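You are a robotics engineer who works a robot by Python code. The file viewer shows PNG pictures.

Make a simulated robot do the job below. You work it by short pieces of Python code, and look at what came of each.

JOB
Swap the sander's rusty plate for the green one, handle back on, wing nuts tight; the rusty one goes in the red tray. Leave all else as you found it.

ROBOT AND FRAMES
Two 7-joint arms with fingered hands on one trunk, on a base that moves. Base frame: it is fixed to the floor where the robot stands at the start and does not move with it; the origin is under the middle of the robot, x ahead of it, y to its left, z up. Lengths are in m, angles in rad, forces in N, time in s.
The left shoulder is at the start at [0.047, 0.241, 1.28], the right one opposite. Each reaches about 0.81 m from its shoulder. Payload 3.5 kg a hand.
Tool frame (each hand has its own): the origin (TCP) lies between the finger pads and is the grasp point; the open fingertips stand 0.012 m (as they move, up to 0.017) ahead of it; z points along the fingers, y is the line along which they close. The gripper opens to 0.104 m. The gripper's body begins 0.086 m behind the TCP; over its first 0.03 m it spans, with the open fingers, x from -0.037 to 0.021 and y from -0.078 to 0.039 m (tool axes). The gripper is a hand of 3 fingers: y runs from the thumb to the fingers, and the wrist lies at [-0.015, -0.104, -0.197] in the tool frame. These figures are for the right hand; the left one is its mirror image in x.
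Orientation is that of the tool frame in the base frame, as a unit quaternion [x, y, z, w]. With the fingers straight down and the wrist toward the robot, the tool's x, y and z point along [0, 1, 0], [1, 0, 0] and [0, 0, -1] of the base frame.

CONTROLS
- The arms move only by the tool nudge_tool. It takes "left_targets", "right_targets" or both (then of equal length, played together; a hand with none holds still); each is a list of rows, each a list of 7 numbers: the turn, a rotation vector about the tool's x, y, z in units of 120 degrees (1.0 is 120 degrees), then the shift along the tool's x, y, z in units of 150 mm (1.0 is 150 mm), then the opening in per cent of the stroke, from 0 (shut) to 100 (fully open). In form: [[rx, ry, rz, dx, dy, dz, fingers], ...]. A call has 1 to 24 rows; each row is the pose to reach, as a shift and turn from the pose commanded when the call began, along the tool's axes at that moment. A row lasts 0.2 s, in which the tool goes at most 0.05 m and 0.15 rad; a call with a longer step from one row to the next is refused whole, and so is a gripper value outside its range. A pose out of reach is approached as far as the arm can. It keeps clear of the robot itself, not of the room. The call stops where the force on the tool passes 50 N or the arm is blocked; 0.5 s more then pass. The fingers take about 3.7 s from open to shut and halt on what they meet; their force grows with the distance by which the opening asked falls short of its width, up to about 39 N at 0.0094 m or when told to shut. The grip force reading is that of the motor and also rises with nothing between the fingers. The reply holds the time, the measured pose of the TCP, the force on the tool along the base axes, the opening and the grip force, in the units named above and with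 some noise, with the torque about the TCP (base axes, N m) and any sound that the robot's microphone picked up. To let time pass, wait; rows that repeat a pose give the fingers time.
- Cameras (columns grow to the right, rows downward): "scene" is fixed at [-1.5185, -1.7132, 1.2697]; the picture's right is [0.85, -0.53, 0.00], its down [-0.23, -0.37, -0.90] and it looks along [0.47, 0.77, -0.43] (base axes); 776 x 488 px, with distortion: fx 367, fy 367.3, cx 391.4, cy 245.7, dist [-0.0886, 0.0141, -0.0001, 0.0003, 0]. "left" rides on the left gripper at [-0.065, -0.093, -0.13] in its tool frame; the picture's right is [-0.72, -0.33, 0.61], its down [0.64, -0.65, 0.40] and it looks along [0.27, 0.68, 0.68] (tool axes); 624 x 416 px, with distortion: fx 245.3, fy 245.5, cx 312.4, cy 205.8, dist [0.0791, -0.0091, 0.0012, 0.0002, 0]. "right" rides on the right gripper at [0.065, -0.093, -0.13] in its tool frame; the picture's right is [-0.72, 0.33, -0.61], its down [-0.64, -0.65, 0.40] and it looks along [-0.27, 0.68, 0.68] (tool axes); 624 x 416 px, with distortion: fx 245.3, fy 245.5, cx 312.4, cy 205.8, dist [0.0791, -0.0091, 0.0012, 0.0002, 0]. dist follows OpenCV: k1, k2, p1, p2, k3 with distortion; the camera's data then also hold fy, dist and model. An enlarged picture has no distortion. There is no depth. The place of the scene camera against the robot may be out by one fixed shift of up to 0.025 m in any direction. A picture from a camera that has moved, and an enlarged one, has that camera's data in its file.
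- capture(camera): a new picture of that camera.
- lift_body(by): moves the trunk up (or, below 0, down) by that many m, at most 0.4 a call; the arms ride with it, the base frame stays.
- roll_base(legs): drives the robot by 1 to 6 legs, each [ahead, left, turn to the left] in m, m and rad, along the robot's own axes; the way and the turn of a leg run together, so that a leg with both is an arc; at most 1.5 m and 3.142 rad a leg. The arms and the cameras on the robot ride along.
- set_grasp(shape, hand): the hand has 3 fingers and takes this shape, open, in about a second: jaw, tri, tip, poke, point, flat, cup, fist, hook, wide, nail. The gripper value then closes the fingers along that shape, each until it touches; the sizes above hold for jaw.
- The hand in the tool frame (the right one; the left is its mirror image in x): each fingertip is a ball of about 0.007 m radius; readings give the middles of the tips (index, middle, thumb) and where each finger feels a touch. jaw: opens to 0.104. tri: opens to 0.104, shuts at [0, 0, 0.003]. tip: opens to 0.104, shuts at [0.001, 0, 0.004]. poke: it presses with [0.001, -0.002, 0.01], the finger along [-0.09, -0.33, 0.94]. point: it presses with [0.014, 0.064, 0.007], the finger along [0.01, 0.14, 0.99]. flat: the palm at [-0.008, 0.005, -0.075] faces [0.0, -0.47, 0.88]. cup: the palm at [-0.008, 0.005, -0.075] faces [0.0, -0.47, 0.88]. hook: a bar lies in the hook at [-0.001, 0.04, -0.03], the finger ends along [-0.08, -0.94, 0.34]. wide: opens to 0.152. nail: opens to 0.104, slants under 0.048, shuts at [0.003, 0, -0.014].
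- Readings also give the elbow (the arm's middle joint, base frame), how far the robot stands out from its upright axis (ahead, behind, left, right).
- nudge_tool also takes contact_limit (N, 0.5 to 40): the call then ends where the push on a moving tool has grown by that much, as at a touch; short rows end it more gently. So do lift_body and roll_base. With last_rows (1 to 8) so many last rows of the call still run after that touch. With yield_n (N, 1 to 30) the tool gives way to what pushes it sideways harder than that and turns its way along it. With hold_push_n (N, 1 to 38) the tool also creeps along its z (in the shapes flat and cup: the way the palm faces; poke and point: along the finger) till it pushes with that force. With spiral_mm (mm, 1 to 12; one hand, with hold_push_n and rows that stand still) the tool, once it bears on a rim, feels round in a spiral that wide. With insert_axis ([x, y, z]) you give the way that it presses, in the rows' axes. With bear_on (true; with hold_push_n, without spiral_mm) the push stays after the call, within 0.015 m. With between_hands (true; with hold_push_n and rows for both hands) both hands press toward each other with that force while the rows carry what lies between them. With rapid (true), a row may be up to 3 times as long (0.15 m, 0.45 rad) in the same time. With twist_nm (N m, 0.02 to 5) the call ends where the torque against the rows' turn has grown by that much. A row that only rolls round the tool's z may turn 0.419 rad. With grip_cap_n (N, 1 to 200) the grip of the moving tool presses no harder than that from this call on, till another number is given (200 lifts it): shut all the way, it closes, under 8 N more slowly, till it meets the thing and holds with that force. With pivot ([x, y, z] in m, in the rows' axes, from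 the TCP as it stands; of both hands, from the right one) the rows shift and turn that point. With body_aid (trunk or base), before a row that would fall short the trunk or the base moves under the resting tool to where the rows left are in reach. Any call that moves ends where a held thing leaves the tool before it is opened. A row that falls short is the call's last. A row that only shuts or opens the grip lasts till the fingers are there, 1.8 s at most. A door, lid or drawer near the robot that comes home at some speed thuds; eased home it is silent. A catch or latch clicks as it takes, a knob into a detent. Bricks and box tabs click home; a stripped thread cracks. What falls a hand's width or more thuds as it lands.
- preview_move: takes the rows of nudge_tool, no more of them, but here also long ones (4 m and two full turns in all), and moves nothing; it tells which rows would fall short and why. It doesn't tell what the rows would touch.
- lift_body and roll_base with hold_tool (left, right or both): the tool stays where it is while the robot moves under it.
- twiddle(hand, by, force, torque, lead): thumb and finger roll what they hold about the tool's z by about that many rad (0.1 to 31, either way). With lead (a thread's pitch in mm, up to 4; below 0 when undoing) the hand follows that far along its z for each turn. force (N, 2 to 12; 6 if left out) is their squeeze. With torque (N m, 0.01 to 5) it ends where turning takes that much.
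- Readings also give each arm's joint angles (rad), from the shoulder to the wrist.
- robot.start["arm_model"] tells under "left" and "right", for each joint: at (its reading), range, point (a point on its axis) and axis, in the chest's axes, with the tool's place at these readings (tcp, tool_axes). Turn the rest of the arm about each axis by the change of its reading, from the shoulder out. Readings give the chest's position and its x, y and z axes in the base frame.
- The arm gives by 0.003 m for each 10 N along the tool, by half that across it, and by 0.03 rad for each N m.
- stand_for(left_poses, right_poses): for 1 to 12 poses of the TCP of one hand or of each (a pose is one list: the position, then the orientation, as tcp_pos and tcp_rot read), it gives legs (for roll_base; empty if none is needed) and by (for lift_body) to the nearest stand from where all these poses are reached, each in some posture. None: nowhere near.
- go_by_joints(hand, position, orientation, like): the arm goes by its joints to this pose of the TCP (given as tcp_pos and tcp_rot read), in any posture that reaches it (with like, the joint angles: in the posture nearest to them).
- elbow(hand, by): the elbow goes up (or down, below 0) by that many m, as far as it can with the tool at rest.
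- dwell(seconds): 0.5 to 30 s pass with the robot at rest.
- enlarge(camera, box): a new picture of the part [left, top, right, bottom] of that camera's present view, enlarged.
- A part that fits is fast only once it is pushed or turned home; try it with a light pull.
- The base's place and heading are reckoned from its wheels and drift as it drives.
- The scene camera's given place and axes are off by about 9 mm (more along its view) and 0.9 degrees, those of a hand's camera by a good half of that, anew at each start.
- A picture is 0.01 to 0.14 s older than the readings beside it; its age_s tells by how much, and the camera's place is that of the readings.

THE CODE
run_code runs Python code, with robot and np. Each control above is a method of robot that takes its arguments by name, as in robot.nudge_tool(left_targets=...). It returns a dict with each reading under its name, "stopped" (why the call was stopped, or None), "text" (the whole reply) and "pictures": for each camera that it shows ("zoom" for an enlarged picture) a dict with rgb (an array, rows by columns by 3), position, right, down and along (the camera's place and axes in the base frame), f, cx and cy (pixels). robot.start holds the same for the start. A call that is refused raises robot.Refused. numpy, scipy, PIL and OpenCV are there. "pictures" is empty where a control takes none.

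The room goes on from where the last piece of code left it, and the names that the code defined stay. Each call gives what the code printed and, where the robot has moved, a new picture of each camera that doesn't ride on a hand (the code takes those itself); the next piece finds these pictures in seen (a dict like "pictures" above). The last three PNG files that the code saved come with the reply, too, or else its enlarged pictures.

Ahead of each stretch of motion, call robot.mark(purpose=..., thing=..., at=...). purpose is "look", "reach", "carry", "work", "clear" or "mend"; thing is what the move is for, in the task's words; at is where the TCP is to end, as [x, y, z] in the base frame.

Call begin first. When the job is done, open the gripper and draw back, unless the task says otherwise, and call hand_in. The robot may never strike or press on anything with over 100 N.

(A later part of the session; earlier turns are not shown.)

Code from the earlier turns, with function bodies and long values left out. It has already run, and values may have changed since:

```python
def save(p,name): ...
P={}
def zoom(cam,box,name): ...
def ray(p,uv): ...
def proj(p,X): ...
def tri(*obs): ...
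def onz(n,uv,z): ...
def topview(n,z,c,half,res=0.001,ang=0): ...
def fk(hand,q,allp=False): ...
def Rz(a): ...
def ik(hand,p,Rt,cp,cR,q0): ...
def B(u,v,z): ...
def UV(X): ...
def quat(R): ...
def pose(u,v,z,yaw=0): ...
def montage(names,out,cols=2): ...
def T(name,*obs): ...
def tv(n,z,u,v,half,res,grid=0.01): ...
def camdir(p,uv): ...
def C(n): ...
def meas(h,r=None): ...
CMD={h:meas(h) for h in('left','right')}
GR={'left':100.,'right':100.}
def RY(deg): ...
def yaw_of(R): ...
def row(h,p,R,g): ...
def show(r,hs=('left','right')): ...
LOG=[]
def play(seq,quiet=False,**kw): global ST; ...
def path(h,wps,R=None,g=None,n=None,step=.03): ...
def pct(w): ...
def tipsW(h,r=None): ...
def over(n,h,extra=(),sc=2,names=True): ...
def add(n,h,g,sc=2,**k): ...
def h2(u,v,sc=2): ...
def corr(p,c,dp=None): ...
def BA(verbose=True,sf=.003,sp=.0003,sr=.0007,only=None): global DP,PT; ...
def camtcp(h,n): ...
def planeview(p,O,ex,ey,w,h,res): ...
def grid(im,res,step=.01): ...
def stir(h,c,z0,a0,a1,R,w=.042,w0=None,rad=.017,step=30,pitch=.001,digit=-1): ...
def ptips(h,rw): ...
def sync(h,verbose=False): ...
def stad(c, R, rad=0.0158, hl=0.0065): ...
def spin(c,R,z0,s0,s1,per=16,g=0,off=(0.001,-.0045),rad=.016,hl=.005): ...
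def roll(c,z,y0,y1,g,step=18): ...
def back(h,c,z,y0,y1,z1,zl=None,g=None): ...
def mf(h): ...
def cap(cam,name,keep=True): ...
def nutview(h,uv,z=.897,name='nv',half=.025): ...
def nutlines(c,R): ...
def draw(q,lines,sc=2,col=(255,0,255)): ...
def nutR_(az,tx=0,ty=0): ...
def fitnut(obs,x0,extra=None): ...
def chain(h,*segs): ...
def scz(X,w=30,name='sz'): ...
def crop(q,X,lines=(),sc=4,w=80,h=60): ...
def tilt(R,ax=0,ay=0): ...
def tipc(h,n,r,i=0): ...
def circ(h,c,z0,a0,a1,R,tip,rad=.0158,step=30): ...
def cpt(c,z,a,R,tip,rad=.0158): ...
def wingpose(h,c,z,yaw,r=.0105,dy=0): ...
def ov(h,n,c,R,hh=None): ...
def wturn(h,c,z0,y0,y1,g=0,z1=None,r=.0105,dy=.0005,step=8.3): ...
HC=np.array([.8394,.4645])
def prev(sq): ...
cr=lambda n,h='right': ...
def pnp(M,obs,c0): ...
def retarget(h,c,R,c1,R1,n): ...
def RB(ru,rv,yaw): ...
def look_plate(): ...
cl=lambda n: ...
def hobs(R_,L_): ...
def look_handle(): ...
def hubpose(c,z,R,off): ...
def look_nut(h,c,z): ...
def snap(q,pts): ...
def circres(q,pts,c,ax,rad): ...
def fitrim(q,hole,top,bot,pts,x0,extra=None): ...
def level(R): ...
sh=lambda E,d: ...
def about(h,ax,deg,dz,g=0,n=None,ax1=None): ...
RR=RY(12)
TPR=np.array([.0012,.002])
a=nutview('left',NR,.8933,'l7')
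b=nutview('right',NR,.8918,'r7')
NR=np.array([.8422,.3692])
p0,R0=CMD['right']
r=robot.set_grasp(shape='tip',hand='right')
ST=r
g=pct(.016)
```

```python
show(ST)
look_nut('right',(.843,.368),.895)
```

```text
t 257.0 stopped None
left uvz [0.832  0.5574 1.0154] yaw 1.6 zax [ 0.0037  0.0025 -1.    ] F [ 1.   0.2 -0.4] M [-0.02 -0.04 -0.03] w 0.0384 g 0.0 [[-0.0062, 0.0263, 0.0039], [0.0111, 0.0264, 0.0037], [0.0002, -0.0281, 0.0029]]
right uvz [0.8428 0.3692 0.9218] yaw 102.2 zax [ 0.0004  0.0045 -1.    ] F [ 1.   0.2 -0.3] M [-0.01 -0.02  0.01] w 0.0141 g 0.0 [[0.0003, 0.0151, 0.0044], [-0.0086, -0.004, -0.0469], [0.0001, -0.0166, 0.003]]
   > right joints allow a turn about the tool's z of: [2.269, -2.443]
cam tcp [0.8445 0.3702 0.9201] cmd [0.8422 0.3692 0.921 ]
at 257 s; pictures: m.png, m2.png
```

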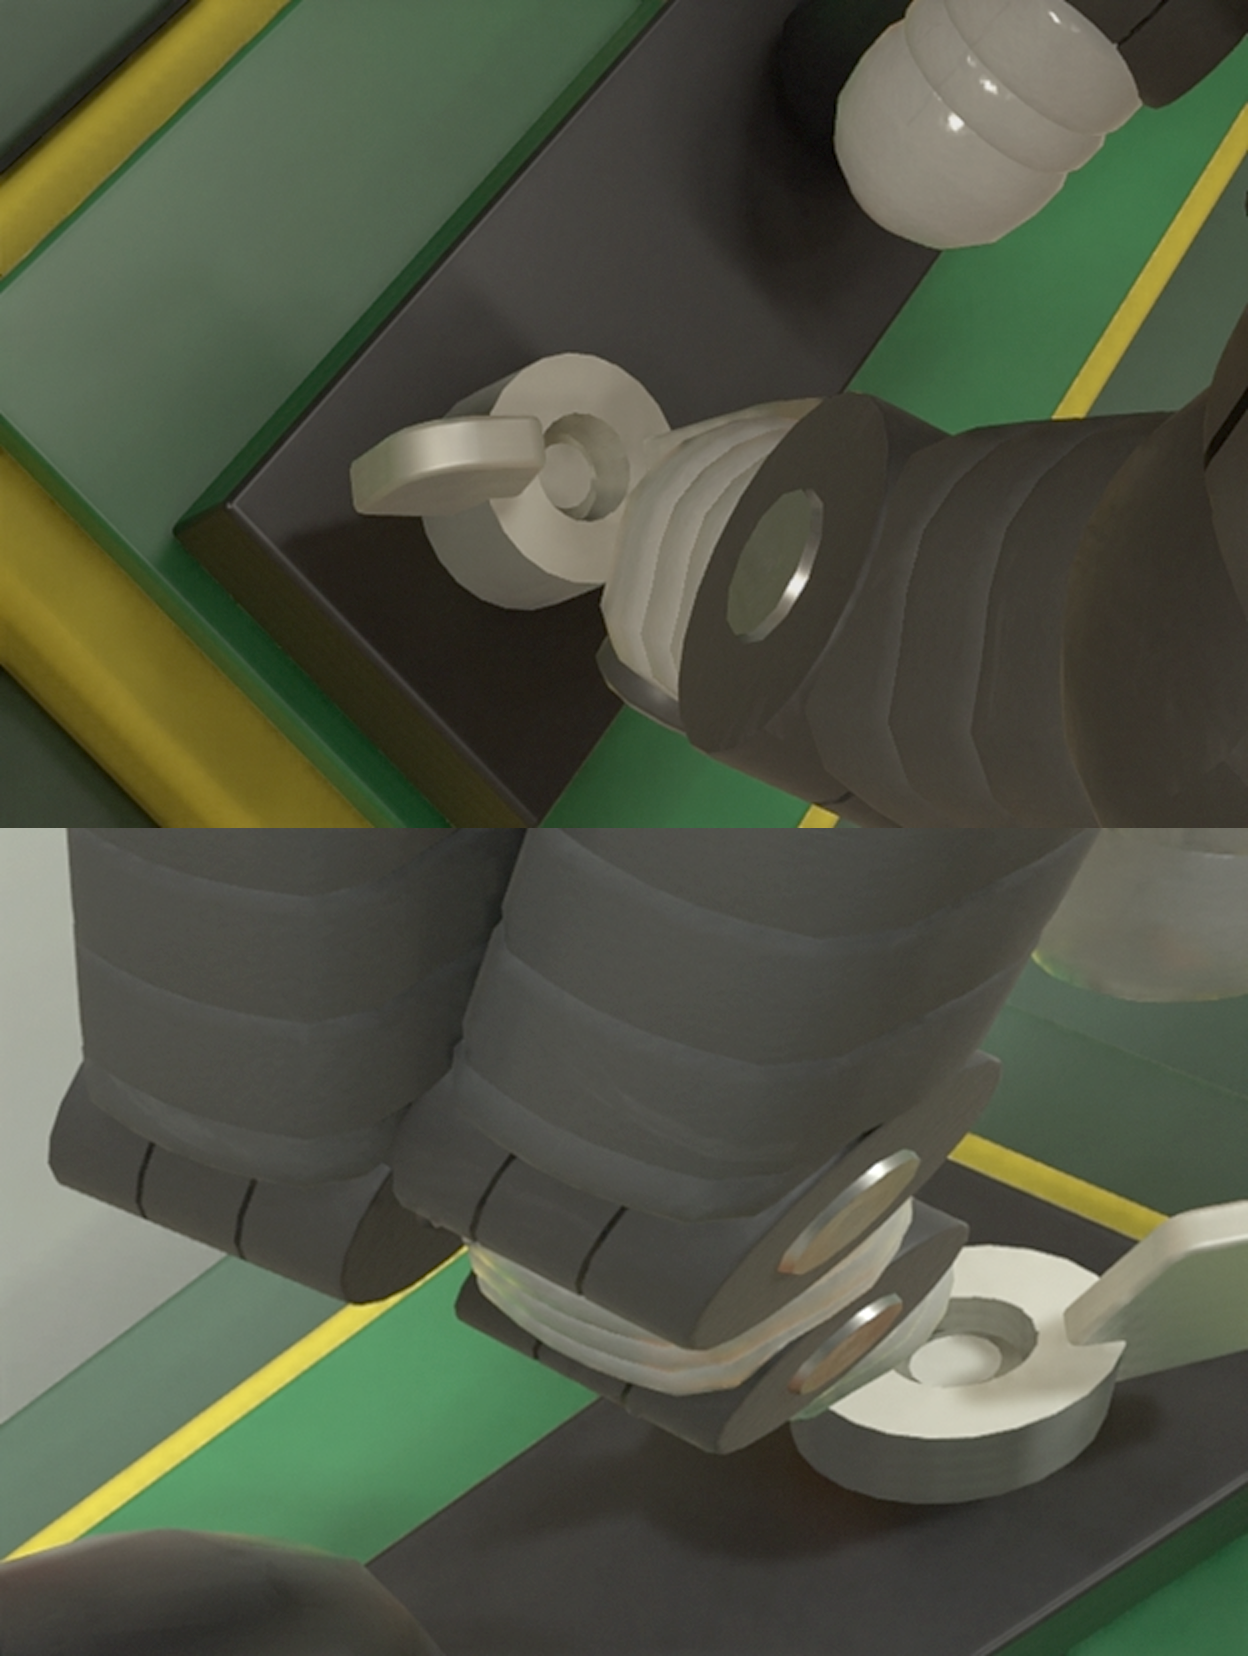

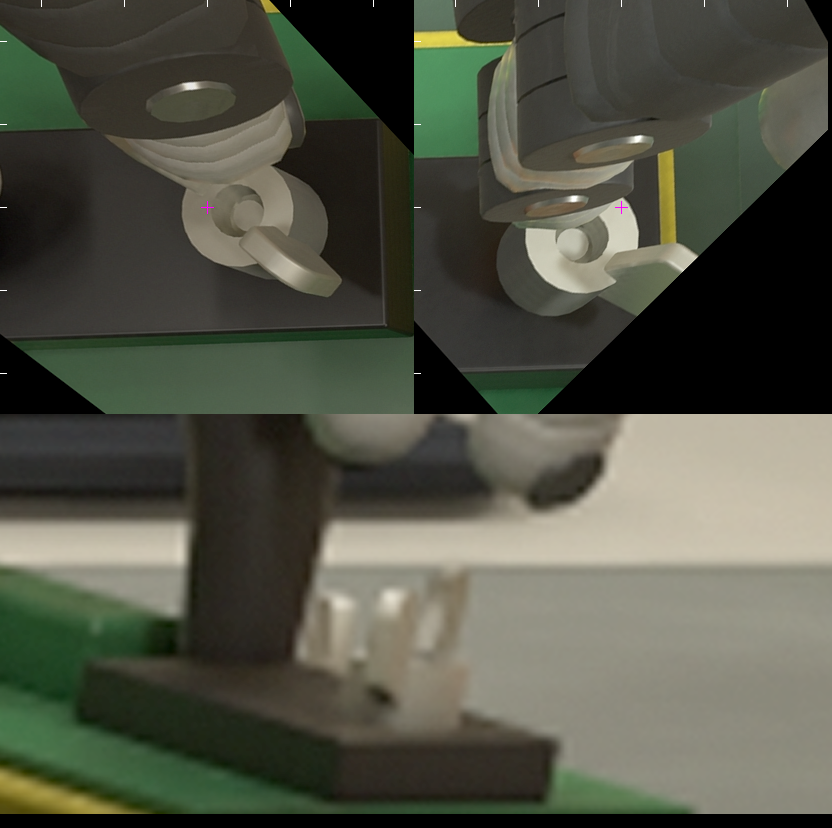

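```python
CT=(.8420,.3680)
robot.mark(purpose='reach',thing='right wing nut',at=B(*CT,.8955).tolist())
r=play({'right':path('right',[B(*CT,.910),B(*CT,.8955)],RY(102),pct(.016),n=6)},contact_limit=4,grip_cap_n=25)
if not r['stopped']:
    look_nut('right',(.843,.368),.8894)
```

```text
t 258.6 stopped None
right uvz [0.8431 0.3682 0.8965] yaw 102.1 zax [-0.0007  0.0019 -1.    ] F [ 0.5  0.6 -0.1] M [ 0.06 -0.04 -0.02] w 0.0141 g 0.1 [[0.0003, 0.0151, 0.0044], [-0.0086, -0.004, -0.0469], [0.0001, -0.0166, 0.003]]
   > right joints allow a turn about the tool's z of: [2.443, -2.443]
cam tcp [0.8446 0.3688 0.8928] cmd [0.842  0.368  0.8955]
at 259 s; pictures: scene, m.png, m2.png
```

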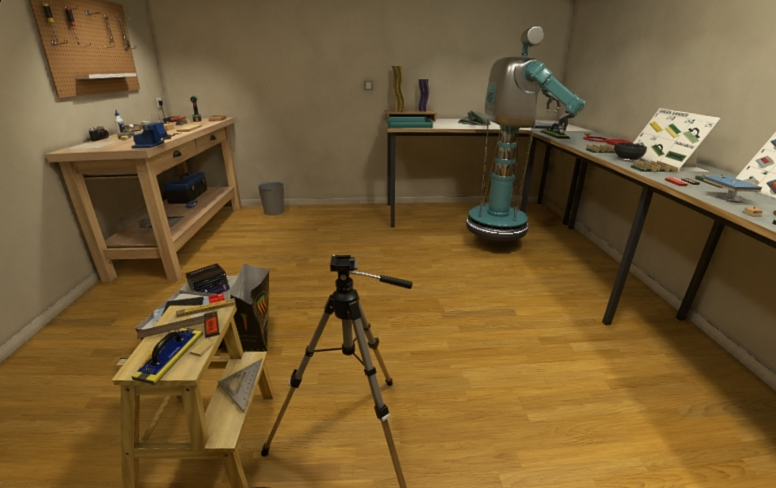

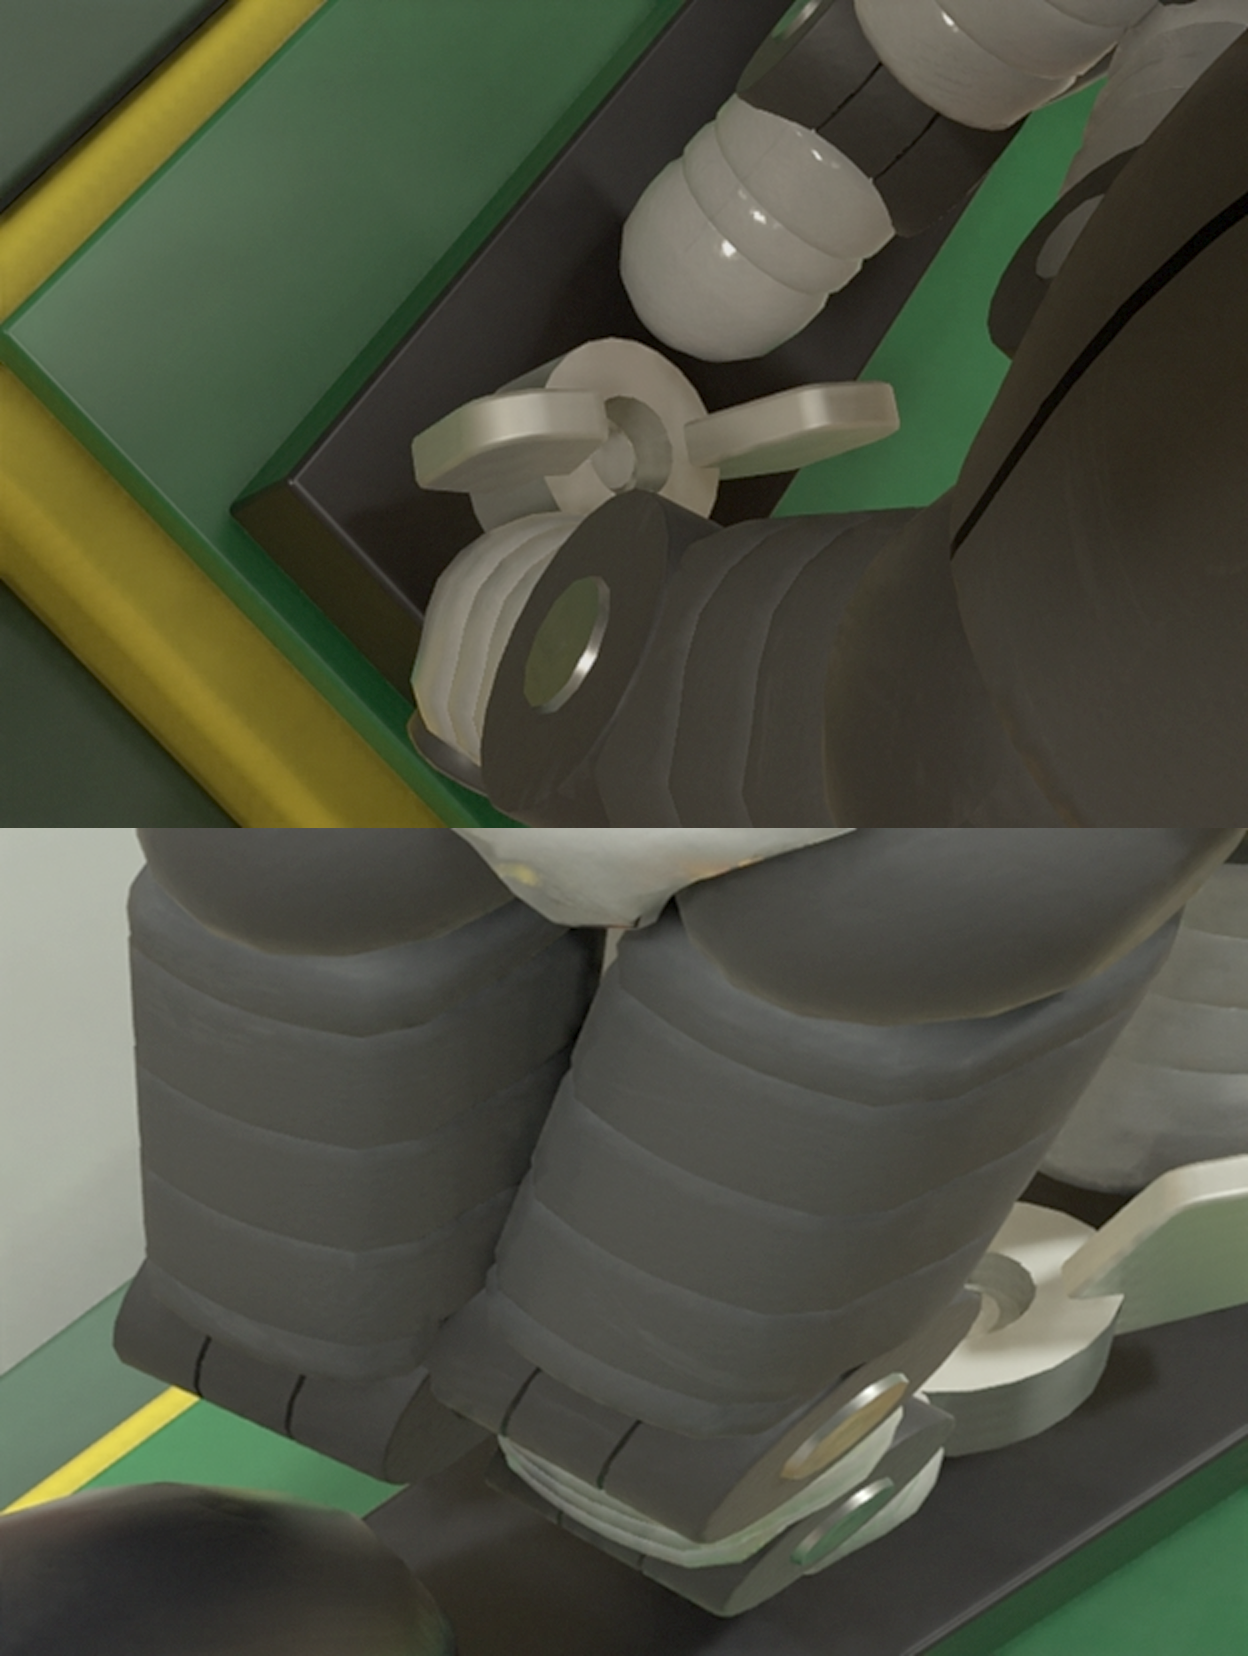

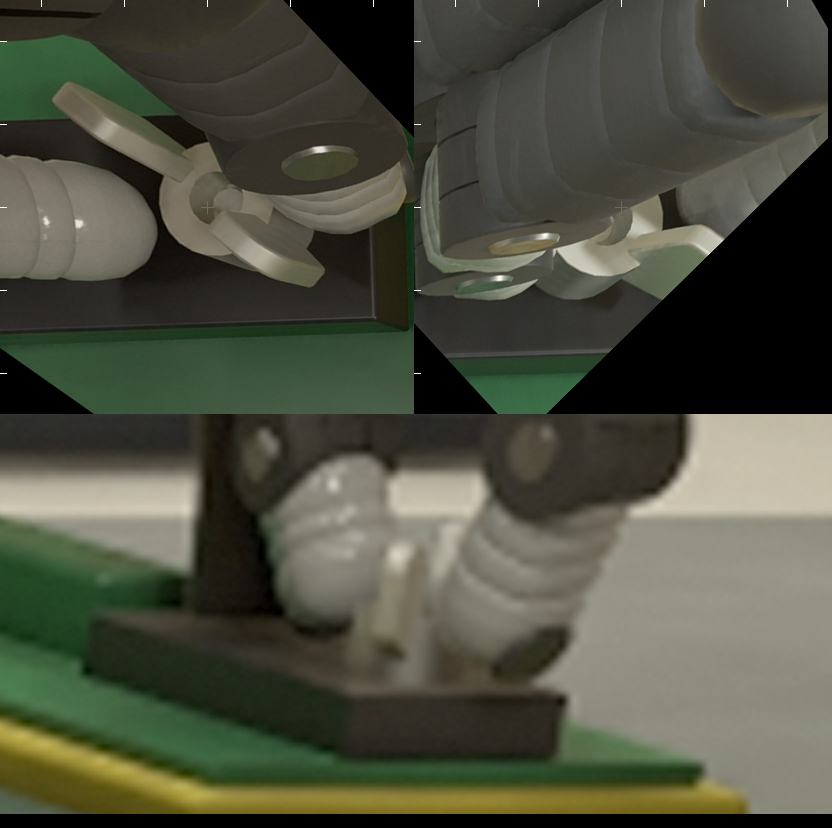

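```python
robot.mark(purpose='work',thing='right wing nut',at=B(*CT,.8955).tolist())
sq=[(B(*CT,.8955),RY(y),GR['right']) for y in [98,93,89,86,83,80,77,74,71,68,65,62,59,56]]
r=play({'right':sq},twist_nm=.2)
print(r['text'])
if r['stopped']: CMD['right']=sync('right',True)
look_nut('right',(.843,.368),.8894)
```

```text
t 262.7 stopped None
right uvz [0.8417 0.3686 0.8965] yaw 56.2 zax [ 0.0002  0.006  -1.    ] F [-0.1  4.   0.3] M [-0.   -0.01  0.17] w 0.0133 g 1.8 [[0.0007, 0.0124, 0.0045], [-0.0089, -0.0036, -0.055], [-0.0054, -0.0125, 0.0023]]
   > right_touch: [[-0.0032, 0.0116, 0.004], -, [0.0003, -0.0116, -0.0003]]
   > right joints allow a turn about the tool's z of: [1.571, -3.316]
clock: 262.7
left_tcp_pos: [0.9993, 0.067, 1.0153]
left_tcp_rot: [0.859, 0.512, 0.002, 0.001]
left_force: [-0.8, 0.7, -0.7]
left_moment: [-0.02, 0.02, 0.02]
left_gripper_width: 0.0384
left_grasp_force: 0.1
left_shape: jaw
left_fingertips: [[-0.0062, 0.0263, 0.0039], [0.0111, 0.0264, 0.0037], [0.0002, -0.0281, 0.0029]]
left_joint angles: [0.34, 0.398, -0.419, 2.498, 0.173, -1.984, 0.637]
left_elbow: [0.8819, 0.3225, 1.0072]
right_tcp_pos: [0.9132, -0.1016, 0.8965]
right_tcp_rot: [0.528, 0.849, 0.003, 0.0]
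right_force: [1.9, 3.5, 0.3]
right_moment: [-0.01, -0.01, 0.17]
right_gripper_width: 0.0133
right_grasp_force: 1.8
right_shape: tip
right_fingertips: [[0.0007, 0.0124, 0.0045], [-0.0089, -0.0036, -0.055], [-0.0054, -0.0125, 0.0023]]
right_touch: [[-0.0032, 0.0116, 0.004], -, [0.0003, -0.0116, -0.0003]]
right_joint angles: [0.752, 0.48, -1.183, 1.937, 0.644, -1.098, 0.281]
right_elbow: [0.5995, -0.3278, 1.0673]
right joints allow a turn about the tool's z of: [1.571, -3.316]
trunk travel left (down, up): [-0.375, 0.379]
robot x, y, heading: [0.5804, 0.0993, -0.525]
stands out: [0.441, 0.24, 0.416, 0.423]
chest position: [0.603, 0.0823, 1.2799]
chest axes: [[0.8626, -0.5002, -0.0755], [0.5016, 0.8651, -0.0003], [0.0655, -0.0376, 0.9971]]
cam tcp [0.8416 0.3693 0.8954] cmd [0.842  0.368  0.8955]
at 263 s; pictures: scene, m.png, m2.png
```

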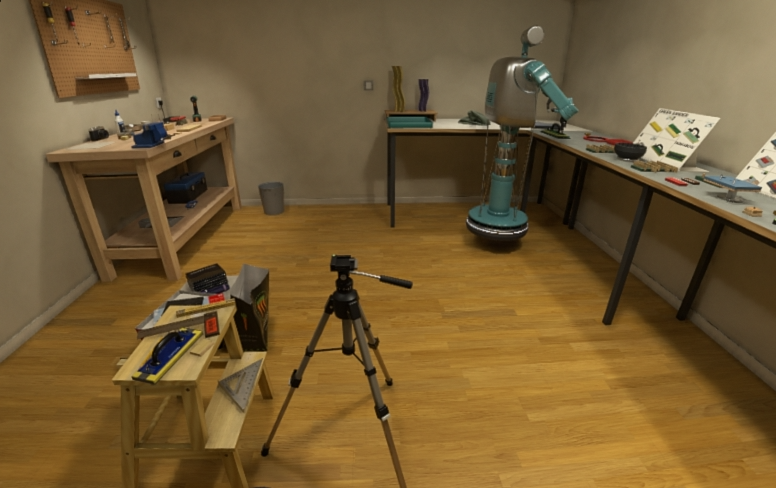

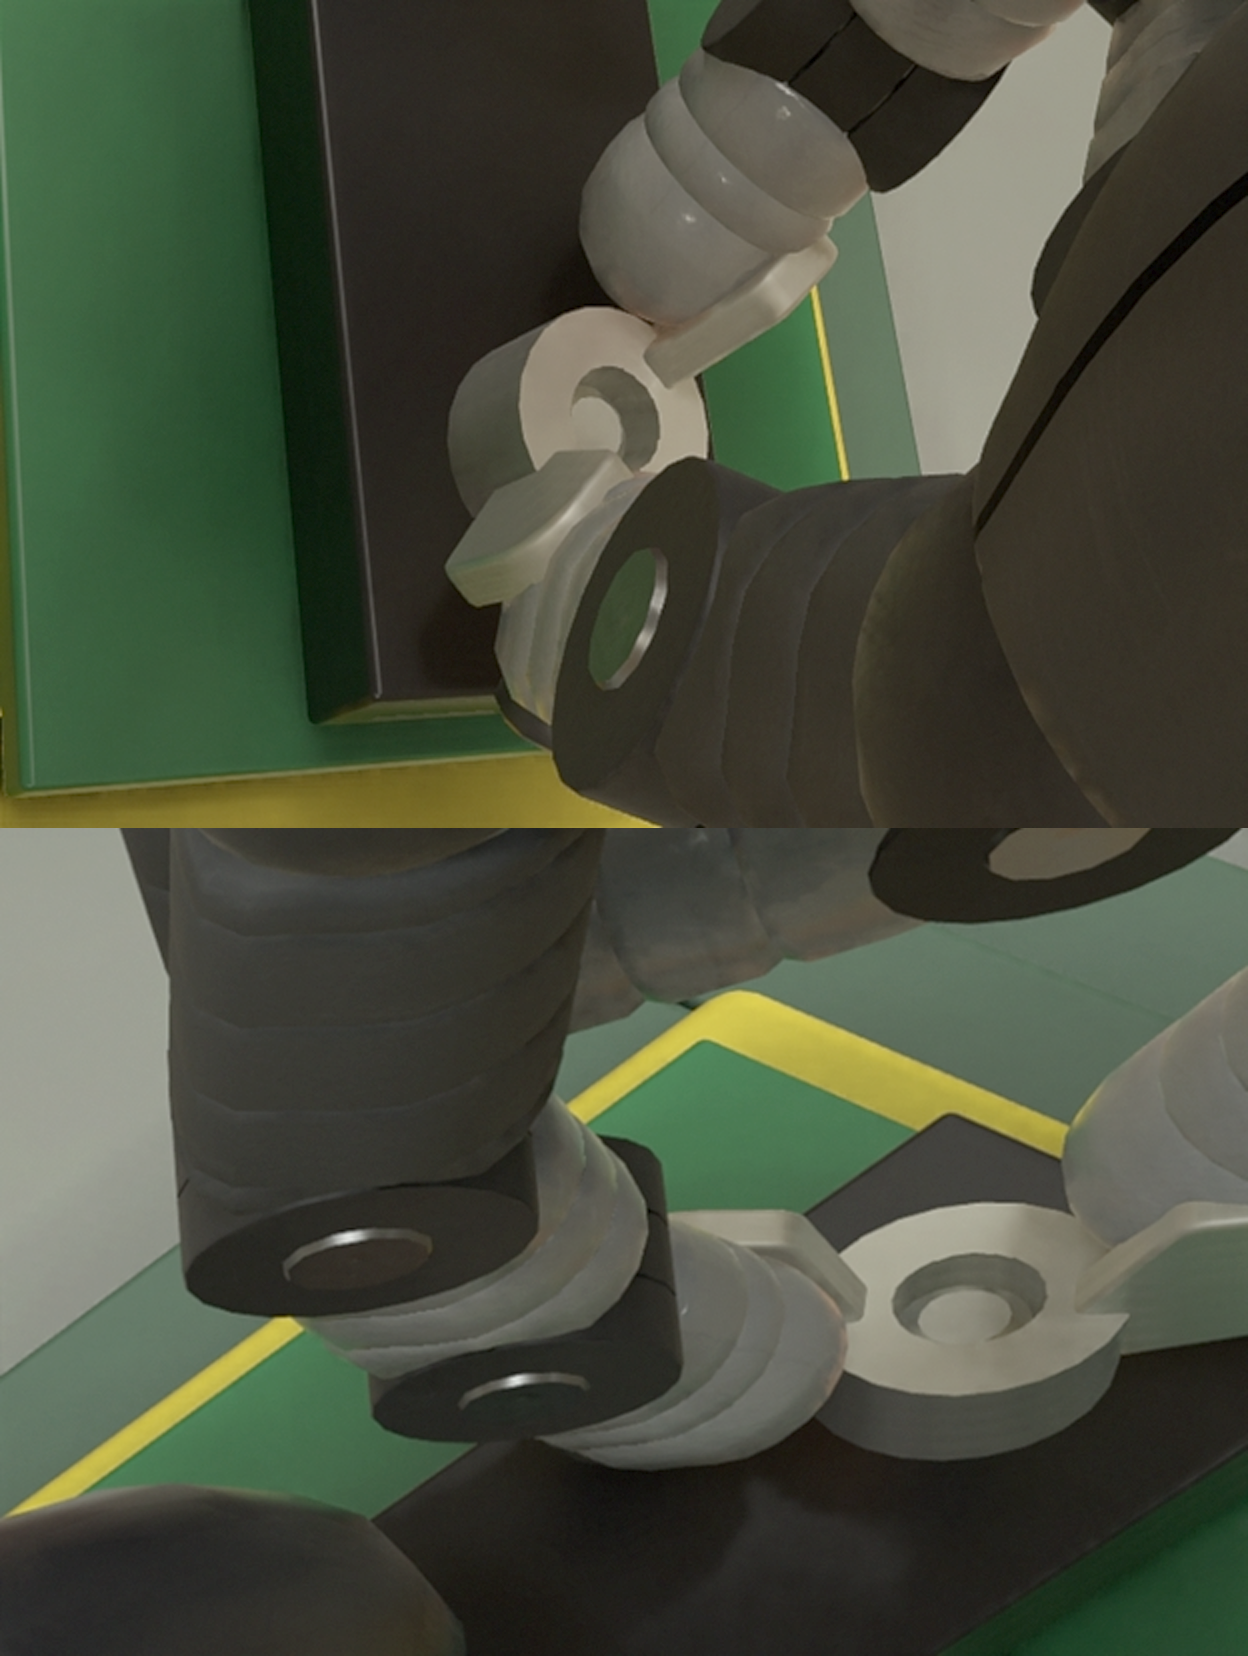

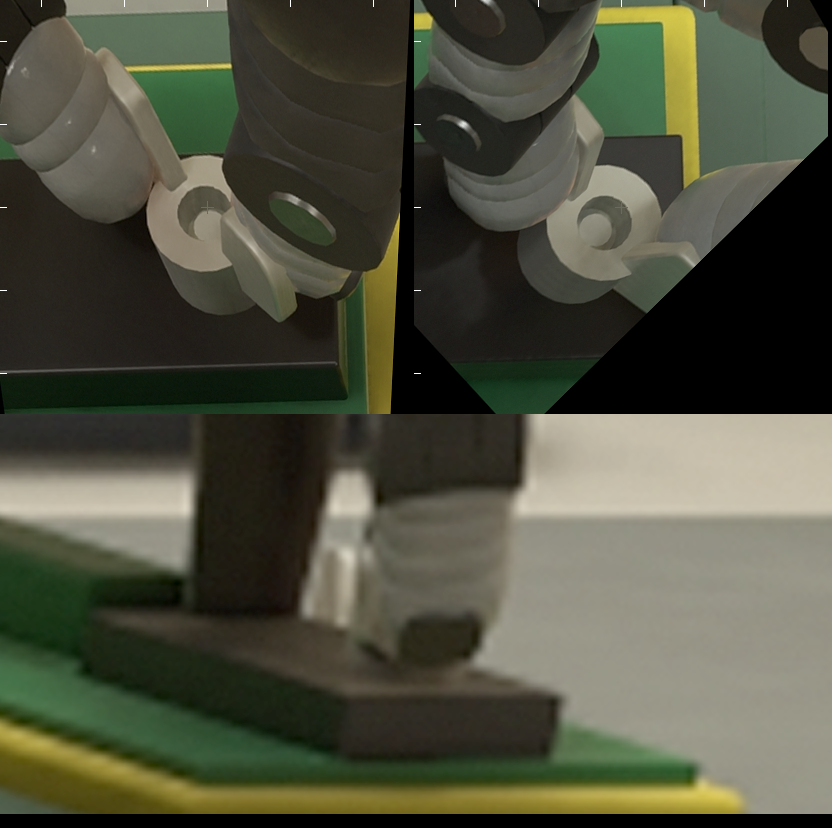

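```python
P['t1o']=P['othc'];P['t1w']=P['ownc']
sq=[(B(*CT,.8955),RY(y),GR['right']) for y in [53,50,47,44]]
r=play({'right':sq},twist_nm=.1)
if r['stopped']: CMD['right']=sync('right',True)
look_nut('right',(.843,.368),.8894)
montage([P['t1o']['rgb'],P['othc']['rgb'],P['t1w']['rgb'],P['ownc']['rgb']],'m.png',2)
```

```text
t 264.1 stopped None
right uvz [0.8411 0.3685 0.8969] yaw 44.4 zax [-0.0017  0.0023 -1.    ] F [-0.3  4.3  0.4] M [0.03 0.04 0.21] w 0.0132 g 0.6 [[0.0011, 0.0142, 0.0039], [-0.0088, -0.0038, -0.0487], [-0.0055, -0.013, 0.0024]]
   > right_touch: [[-0.0035, 0.0134, 0.0041], -, [0.0001, -0.0131, 0.0002]]
   > right joints allow a turn about the tool's z of: [1.396, -3.491]
cam tcp [0.8414 0.3697 0.8953] cmd [0.842  0.368  0.8955]
at 264 s; pictures: scene, m2.png, m.png
```

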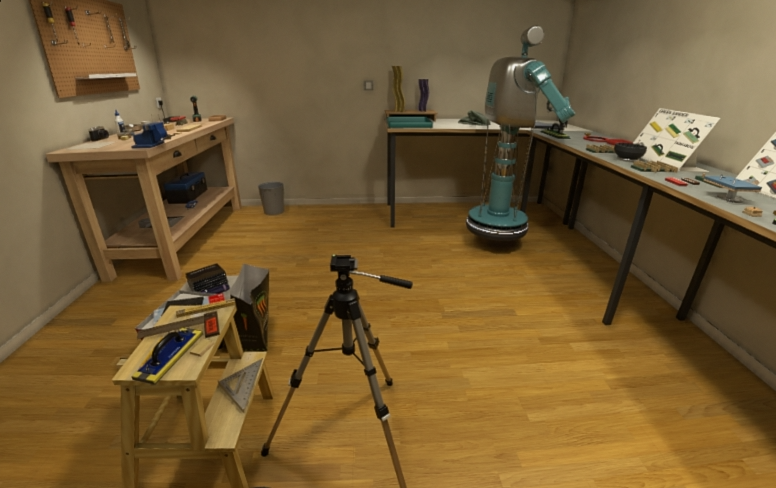

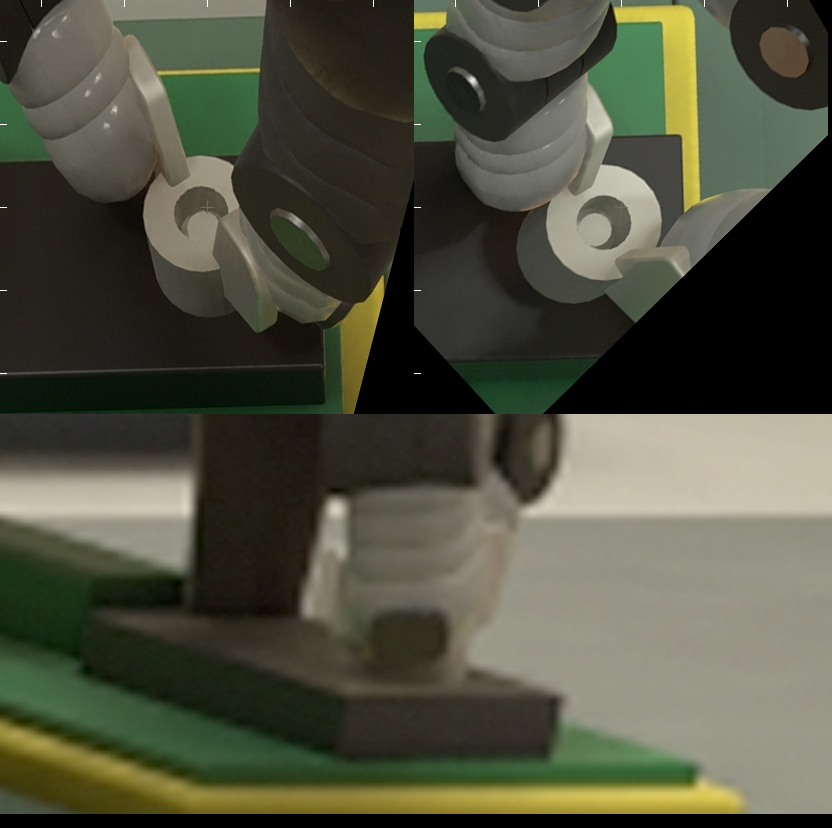

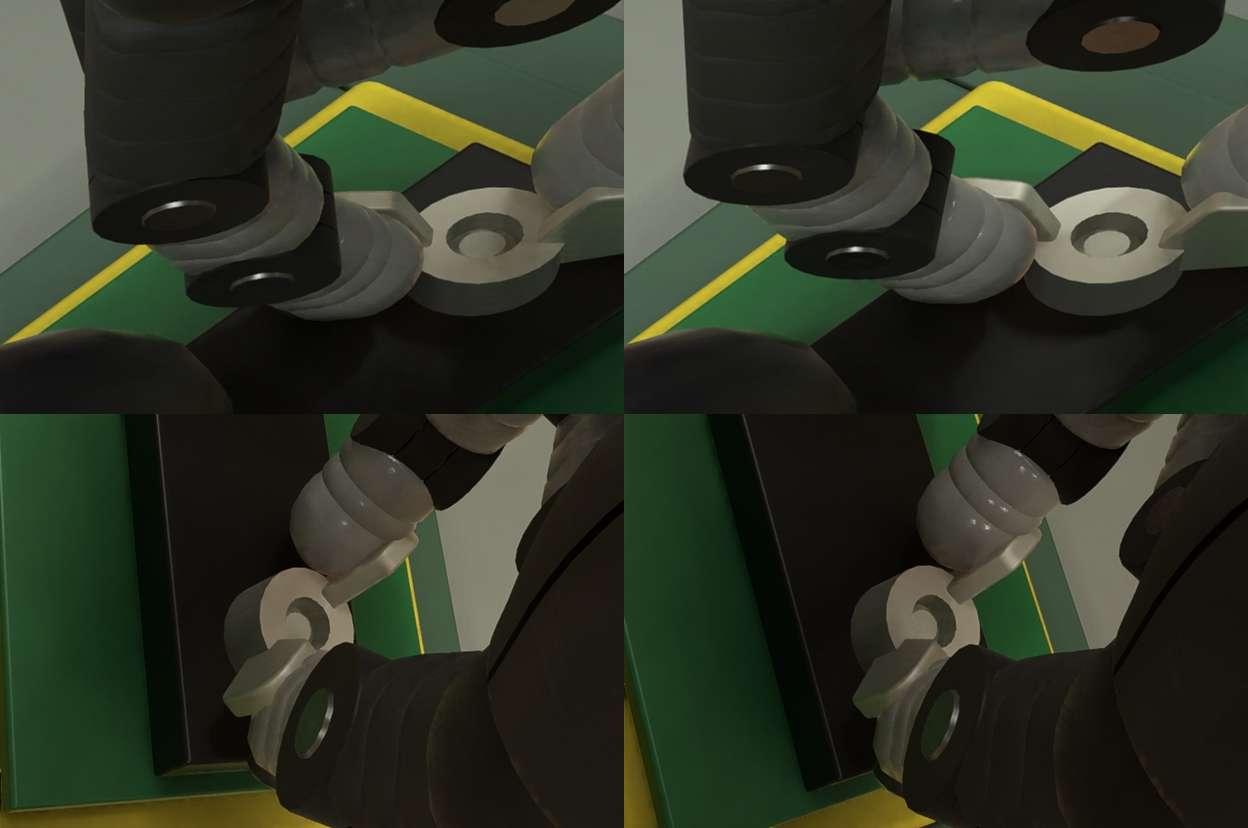

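```python
for i,r in enumerate(LOG):
    o=[]
    for h in ('left','right'):
        p,R=meas(h,r);o.append('%s %s y%6.1f Mz %5.2f F %s w%.4f'%(r[h+'_shape'][:3],UV(p).round(3),yaw_of(R),r[h+'_moment'][2],UV(r[h+'_force']).round(0),r[h+'_gripper_width']))
    print(i,r['clock'],' | '.join(o),str(r['stopped'])[:40])
print(list(P))
```

```text
w0.0291 None
34 126.8 tip [0.842 0.571 0.9  ] y -29.0 Mz  0.00 F [ 0. -0. -0.] w0.0000 | tip [0.865 0.338 0.975] y  20.0 Mz -0.01 F [0. 0. 0.] w0.0291 None
35 129.5 tip [0.829 0.57  0.904] y  46.0 Mz -0.02 F [ 0. -1. -1.] w0.0000 | tip [0.865 0.338 0.975] y  20.0 Mz  0.00 F [-0.  1. -0.] w0.0291 None
36 132.6 tip [0.936 0.576 0.874] y   0.0 Mz  0.03 F [-1.  0. -0.] w0.0000 | tip [0.865 0.338 0.975] y  20.0 Mz -0.01 F [-0. -0. -1.] w0.0291 None
37 135.4 tip [0.936 0.575 0.863] y  -0.2 Mz -0.03 F [-1.  0.  1.] w0.0001 | tip [0.865 0.338 0.975] y  20.0 Mz -0.01 F [ 0. -0.  0.] w0.0291 stopped in row 12 (left hand): the force
38 138.6 tip [0.915 0.555 0.934] y   1.8 Mz  0.00 F [-0.  0. -1.] w0.0283 | tip [0.865 0.338 0.975] y  20.0 Mz  0.04 F [-1. -1. -0.] w0.0291 None
39 142.2 jaw [0.84  0.465 0.955] y   1.8 Mz -0.01 F [-1. -0. -0.] w0.0446 | tip [0.865 0.285 0.974] y  20.2 Mz  0.01 F [-0.  0. -0.] w0.0291 None
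40 145.3 jaw [0.839 0.464 0.929] y   1.8 Mz  0.01 F [ 1. -1.  0.] w0.0167 | tip [0.865 0.285 0.974] y  20.0 Mz  0.00 F [-0.  0.  0.] w0.0291 None
41 147.1 jaw [0.838 0.464 0.954] y   1.8 Mz -0.01 F [ 0. -1. -0.] w0.0167 | tip [0.865 0.285 0.974] y  20.0 Mz  0.01 F [ 0.  1. -0.] w0.0291 None
42 151.5 jaw [0.841 0.705 0.985] y   1.8 Mz  0.01 F [-0.  0. -2.] w0.0166 | jaw [0.84  0.465 0.907] y   1.8 Mz  0.00 F [ 0. -0.  1.] w0.0300 None
43 154.7 jaw [0.841 0.705 0.985] y   1.8 Mz  0.00 F [ 1.  0. -1.] w0.0168 | jaw [0.839 0.467 0.886] y   1.8 Mz -0.01 F [-1. -1. -0.] w0.0112 None
44 156.5 jaw [0.841 0.705 0.985] y   1.8 Mz -0.02 F [ 0. -1. -0.] w0.0168 | jaw [0.84  0.466 0.911] y   1.8 Mz  0.00 F [-0. -1. -4.] w0.0111 None
45 161.4 jaw [0.841 0.705 0.985] y   1.8 Mz  0.03 F [ 0. -1. -1.] w0.0165 | jaw [1.139 0.042 0.923] y   5.1 Mz -0.01 F [-0.  0. -4.] w0.0103 None
46 165.1 jaw [0.84  0.705 0.984] y   1.8 Mz -0.01 F [-0. -1. -1.] w0.0162 | jaw [1.139 0.041 0.87 ] y   5.9 Mz  0.00 F [ 0.  0. -1.] w0.0088 stopped in row 9 (right hand): the force
47 167.0 jaw [0.84  0.705 0.984] y   1.8 Mz -0.02 F [-0.  0. -1.] w0.0162 | jaw [1.139 0.041 0.874] y   5.9 Mz  0.00 F [-1. -0. -0.] w0.0247 None
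48 172.1 jaw [0.841 0.706 0.985] y   1.8 Mz  0.01 F [-0. -0. -1.] w0.0155 | jaw [0.833 0.124 0.89 ] y   4.9 Mz -0.02 F [-0. -1.  0.] w0.0291 None
49 175.2 jaw [0.84  0.705 0.985] y   1.8 Mz  0.01 F [-0. -0. -0.] w0.0155 | jaw [0.834 0.12  0.865] y   5.3 Mz -0.08 F [ 0. -2.  2.] w0.0052 None
50 180.5 jaw [0.841 0.705 0.985] y   1.8 Mz -0.01 F [ 0.  1. -0.] w0.0143 | jaw [0.841 0.465 0.913] y   2.5 Mz -0.02 F [ 1.  0. -4.] w0.0050 None
51 181.6 jaw [0.841 0.705 0.985] y   1.8 Mz  0.01 F [ 0.  1. -2.] w0.0155 | jaw [0.841 0.466 0.903] y   1.4 Mz  0.02 F [-0.  1. -4.] w0.0050 None
52 182.7 jaw [0.841 0.705 0.985] y   1.8 Mz -0.01 F [-0.  1. -1.] w0.0155 | jaw [0.839 0.467 0.902] y   2.4 Mz -0.02 F [-0.  0. -4.] w0.0050 None
53 185.3 jaw [0.84  0.705 0.985] y   1.8 Mz  0.00 F [ 0.  0. -0.] w0.0145 | jaw [0.84  0.467 0.886] y   2.7 Mz  0.00 F [0. 1. 1.] w0.0051 None
54 188.4 jaw [0.84  0.705 0.985] y   1.8 Mz  0.00 F [ 0.  1. -0.] w0.0152 | jaw [0.841 0.462 0.907] y   2.7 Mz -0.01 F [-0. -1. -1.] w0.0283 None
55 192.0 jaw [0.84  0.463 0.958] y   1.8 Mz  0.01 F [ 0. -0. -1.] w0.0153 | jaw [0.917 0.305 0.941] y  19.9 Mz -0.02 F [ 0.  1. -0.] w0.0283 None
56 193.5 jaw [0.839 0.465 0.944] y   1.3 Mz -0.01 F [1. 0. 0.] w0.0152 | jaw [0.917 0.305 0.941] y  19.9 Mz  0.01 F [-0.  1.  0.] w0.0283 None
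57 195.3 jaw [0.841 0.464 0.942] y   1.3 Mz  0.00 F [-0. -0.  0.] w0.0147 | jaw [0.917 0.305 0.941] y  19.9 Mz  0.01 F [-0. -0. -0.] w0.0283 stopped in row 6 (left hand): the force 
58 196.3 jaw [0.839 0.465 0.942] y   2.4 Mz -0.01 F [ 0.  0. -1.] w0.0147 | jaw [0.917 0.305 0.941] y  19.9 Mz  0.00 F [-0.  1. -0.] w0.0283 None
59 197.0 jaw [0.842 0.466 0.94 ] y   2.4 Mz  0.01 F [-1.  0. -0.] w0.0147 | jaw [0.917 0.305 0.941] y  19.9 Mz -0.01 F [-1. -1. -1.] w0.0283 None
60 200.0 jaw [0.842 0.465 0.928] y   2.1 Mz -0.04 F [-0. -0.  1.] w0.0149 | jaw [0.917 0.305 0.941] y  19.9 Mz  0.01 F [-0.  1. -1.] w0.0283 stopped in row 11 (left hand): the force
61 203.5 jaw [0.832 0.557 1.016] y   1.6 Mz -0.06 F [ 0.  0. -1.] w0.0384 | jaw [0.917 0.304 0.941] y  19.9 Mz  0.03 F [ 0. -0.  0.] w0.0283 None
62 207.9 jaw [0.832 0.557 1.015] y   1.6 Mz  0.00 F [-0.  0. -0.] w0.0384 | tip [0.945 0.364 0.886] y  21.8 Mz -0.01 F [-0.  1.  1.] w0.0157 None
63 209.2 jaw [0.832 0.557 1.015] y   1.6 Mz -0.01 F [-1.  1. -1.] w0.0384 | tip [0.943 0.365 0.866] y  20.2 Mz -0.02 F [0. 1. 1.] w0.0157 None
64 211.2 jaw [0.832 0.557 1.015] y   1.6 Mz -0.02 F [1. 0. 0.] w0.0384 | tip [0.943 0.364 0.866] y  20.0 Mz -0.01 F [ 1. -0.  0.] w0.0000 None
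65 213.1 jaw [0.832 0.557 1.015] y   1.6 Mz  0.04 F [-0. -0. -0.] w0.0384 | tip [0.945 0.365 0.863] y  20.0 Mz -0.01 F [ 0.  0. -0.] w0.0176 None
66 216.8 jaw [0.832 0.557 1.015] y   1.6 Mz  0.03 F [-1.  0.  0.] w0.0384 | tip [0.926 0.348 0.888] y 109.1 Mz -0.03 F [-0.  0.  1.] w0.0140 None
67 218.1 jaw [0.832 0.557 1.015] y   1.6 Mz -0.01 F [-1. -0. -0.] w0.0384 | tip [0.927 0.346 0.866] y 109.0 Mz  0.01 F [-1.  1. -0.] w0.0109 None
68 219.5 jaw [0.832 0.557 1.015] y   1.6 Mz  0.00 F [-0. -1.  1.] w0.0384 | tip [0.927 0.346 0.866] y 109.0 Mz -0.03 F [-1. -1.  0.] w0.0000 None
69 224.3 jaw [0.832 0.557 1.015] y   1.6 Mz  0.04 F [ 0. -0.  0.] w0.0384 | tip [0.834 0.376 0.91 ] y-147.9 Mz -0.03 F [-0. -0. -0.] w0.0000 None
70 225.6 jaw [0.832 0.557 1.015] y   1.6 Mz  0.01 F [-0. -0.  0.] w0.0384 | tip [0.835 0.376 0.902] y-148.0 Mz -0.01 F [ 0.  0. -0.] w0.0000 None
71 227.3 jaw [0.832 0.557 1.015] y   1.6 Mz  0.00 F [-1.  0. -1.] w0.0384 | tip [0.833 0.377 0.901] y-148.0 Mz -0.01 F [ 0. -1. -2.] w0.0000 stopped in row 6 (right hand): the force
72 232.5 jaw [0.832 0.557 1.015] y   1.6 Mz -0.02 F [-0. -0. -0.] w0.0384 | tip [0.849 0.36  0.901] y  16.7 Mz -0.01 F [ 2. -1.  1.] w0.0000 None
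73 233.3 jaw [0.832 0.557 1.015] y   1.6 Mz  0.02 F [ 0. -1. -0.] w0.0384 | tip [0.849 0.36  0.901] y  16.9 Mz  0.05 F [ 3. -2. -1.] w0.0000 None
74 235.8 jaw [0.832 0.557 1.015] y   1.6 Mz  0.01 F [ 0.  0. -0.] w0.0384 | tip [0.856 0.364 0.927] y  12.0 Mz -0.01 F [ 0.  0. -0.] w0.0122 None
75 242.6 jaw [0.832 0.558 1.015] y   1.6 Mz  0.02 F [-1. -0. -0.] w0.0384 | pok [0.825 0.364 0.9  ] y  12.0 Mz  0.00 F [-1. -1. -0.] w0.0001 None
76 246.7 jaw [0.832 0.557 1.015] y   1.6 Mz  0.00 F [-0. -0. -1.] w0.0384 | pok [0.858 0.37  0.896] y  12.0 Mz  0.02 F [ 1.  1. -1.] w0.0001 None
77 250.9 jaw [0.832 0.557 1.016] y   1.6 Mz  0.01 F [ 1.  0. -0.] w0.0384 | pok [0.847 0.384 0.899] y  12.6 Mz  0.03 F [-4.  2.  1.] w0.0001 stopped in row 18 (right hand): the forc
78 252.3 jaw [0.832 0.557 1.015] y   1.6 Mz  0.04 F [-0. -0.  0.] w0.0384 | pok [0.843 0.372 0.93 ] y  20.0 Mz -0.01 F [-0.  0.  1.] w0.0001 None
79 257.0 jaw [0.832 0.557 1.015] y   1.6 Mz -0.03 F [ 1.  0. -0.] w0.0384 | tip [0.843 0.369 0.922] y 102.2 Mz  0.01 F [ 1.  0. -0.] w0.0141 None
80 258.6 jaw [0.832 0.557 1.015] y   1.6 Mz  0.01 F [ 1. -1. -1.] w0.0384 | tip [0.843 0.368 0.896] y 102.1 Mz -0.02 F [ 0.  1. -0.] w0.0141 None
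81 262.7 jaw [0.832 0.558 1.015] y   1.6 Mz  0.02 F [-1.  0. -1.] w0.0384 | tip [0.842 0.369 0.896] y  56.2 Mz  0.17 F [-0.  4.  0.] w0.0133 None
82 264.1 jaw [0.832 0.558 1.015] y   1.6 Mz -0.01 F [-0.  1. -1.] w0.0384 | tip [0.841 0.369 0.897] y  44.4 Mz  0.21 F [-0.  4.  0.] w0.0132 None
['l0', 'r0', 'card', 'lz0', 'rz0', 'sz0', 'sz1', 'rz1', 's0', 'rz2', 'sz2', 'l1', 'r1', 'l1a', 'l1b', 'l1c', 'r1a', 'r1b', 'l1d', 'l2', 'r2', 'l2a', 'r2a', 'r2b', 'l3', 'r3', 'r3a', 'l3a', 'l3b', 'r3b', 'r3c', 'l4', 'r4', 'r4a', 'l4b', 'r4b', 'sz', 'r5', 'r5a', 'l5b', 'ra', 'lb', 'nv', 'nvc', 'l6', 'r6', 'r6a', 'r6b', 'l6a', 'l6b', 'l7', 'l7c', 'r7', 'r7c', 'l8', 'l8c', 'szc', 'r8', 'r8c', 'l9', 'l9a', 'l9b', 'l10', 'r10', 'r10a', 'hL0', 'hR0', 'hL1', 'hR1', 'l11', 'r11', 'r9', 'r9c', 'pL0', 'pR0', 'r12', 'r12c', 'r13', 'r13c', 'g0', 'gL0', 'gR0', 'gL1', 'gR1', 'r14', 'hR', 'hL', 'own', 'ownc', 'oth', 'othc', 't1o', 't1w']
at 264 s; pictures: none, as the robot has not moved
```

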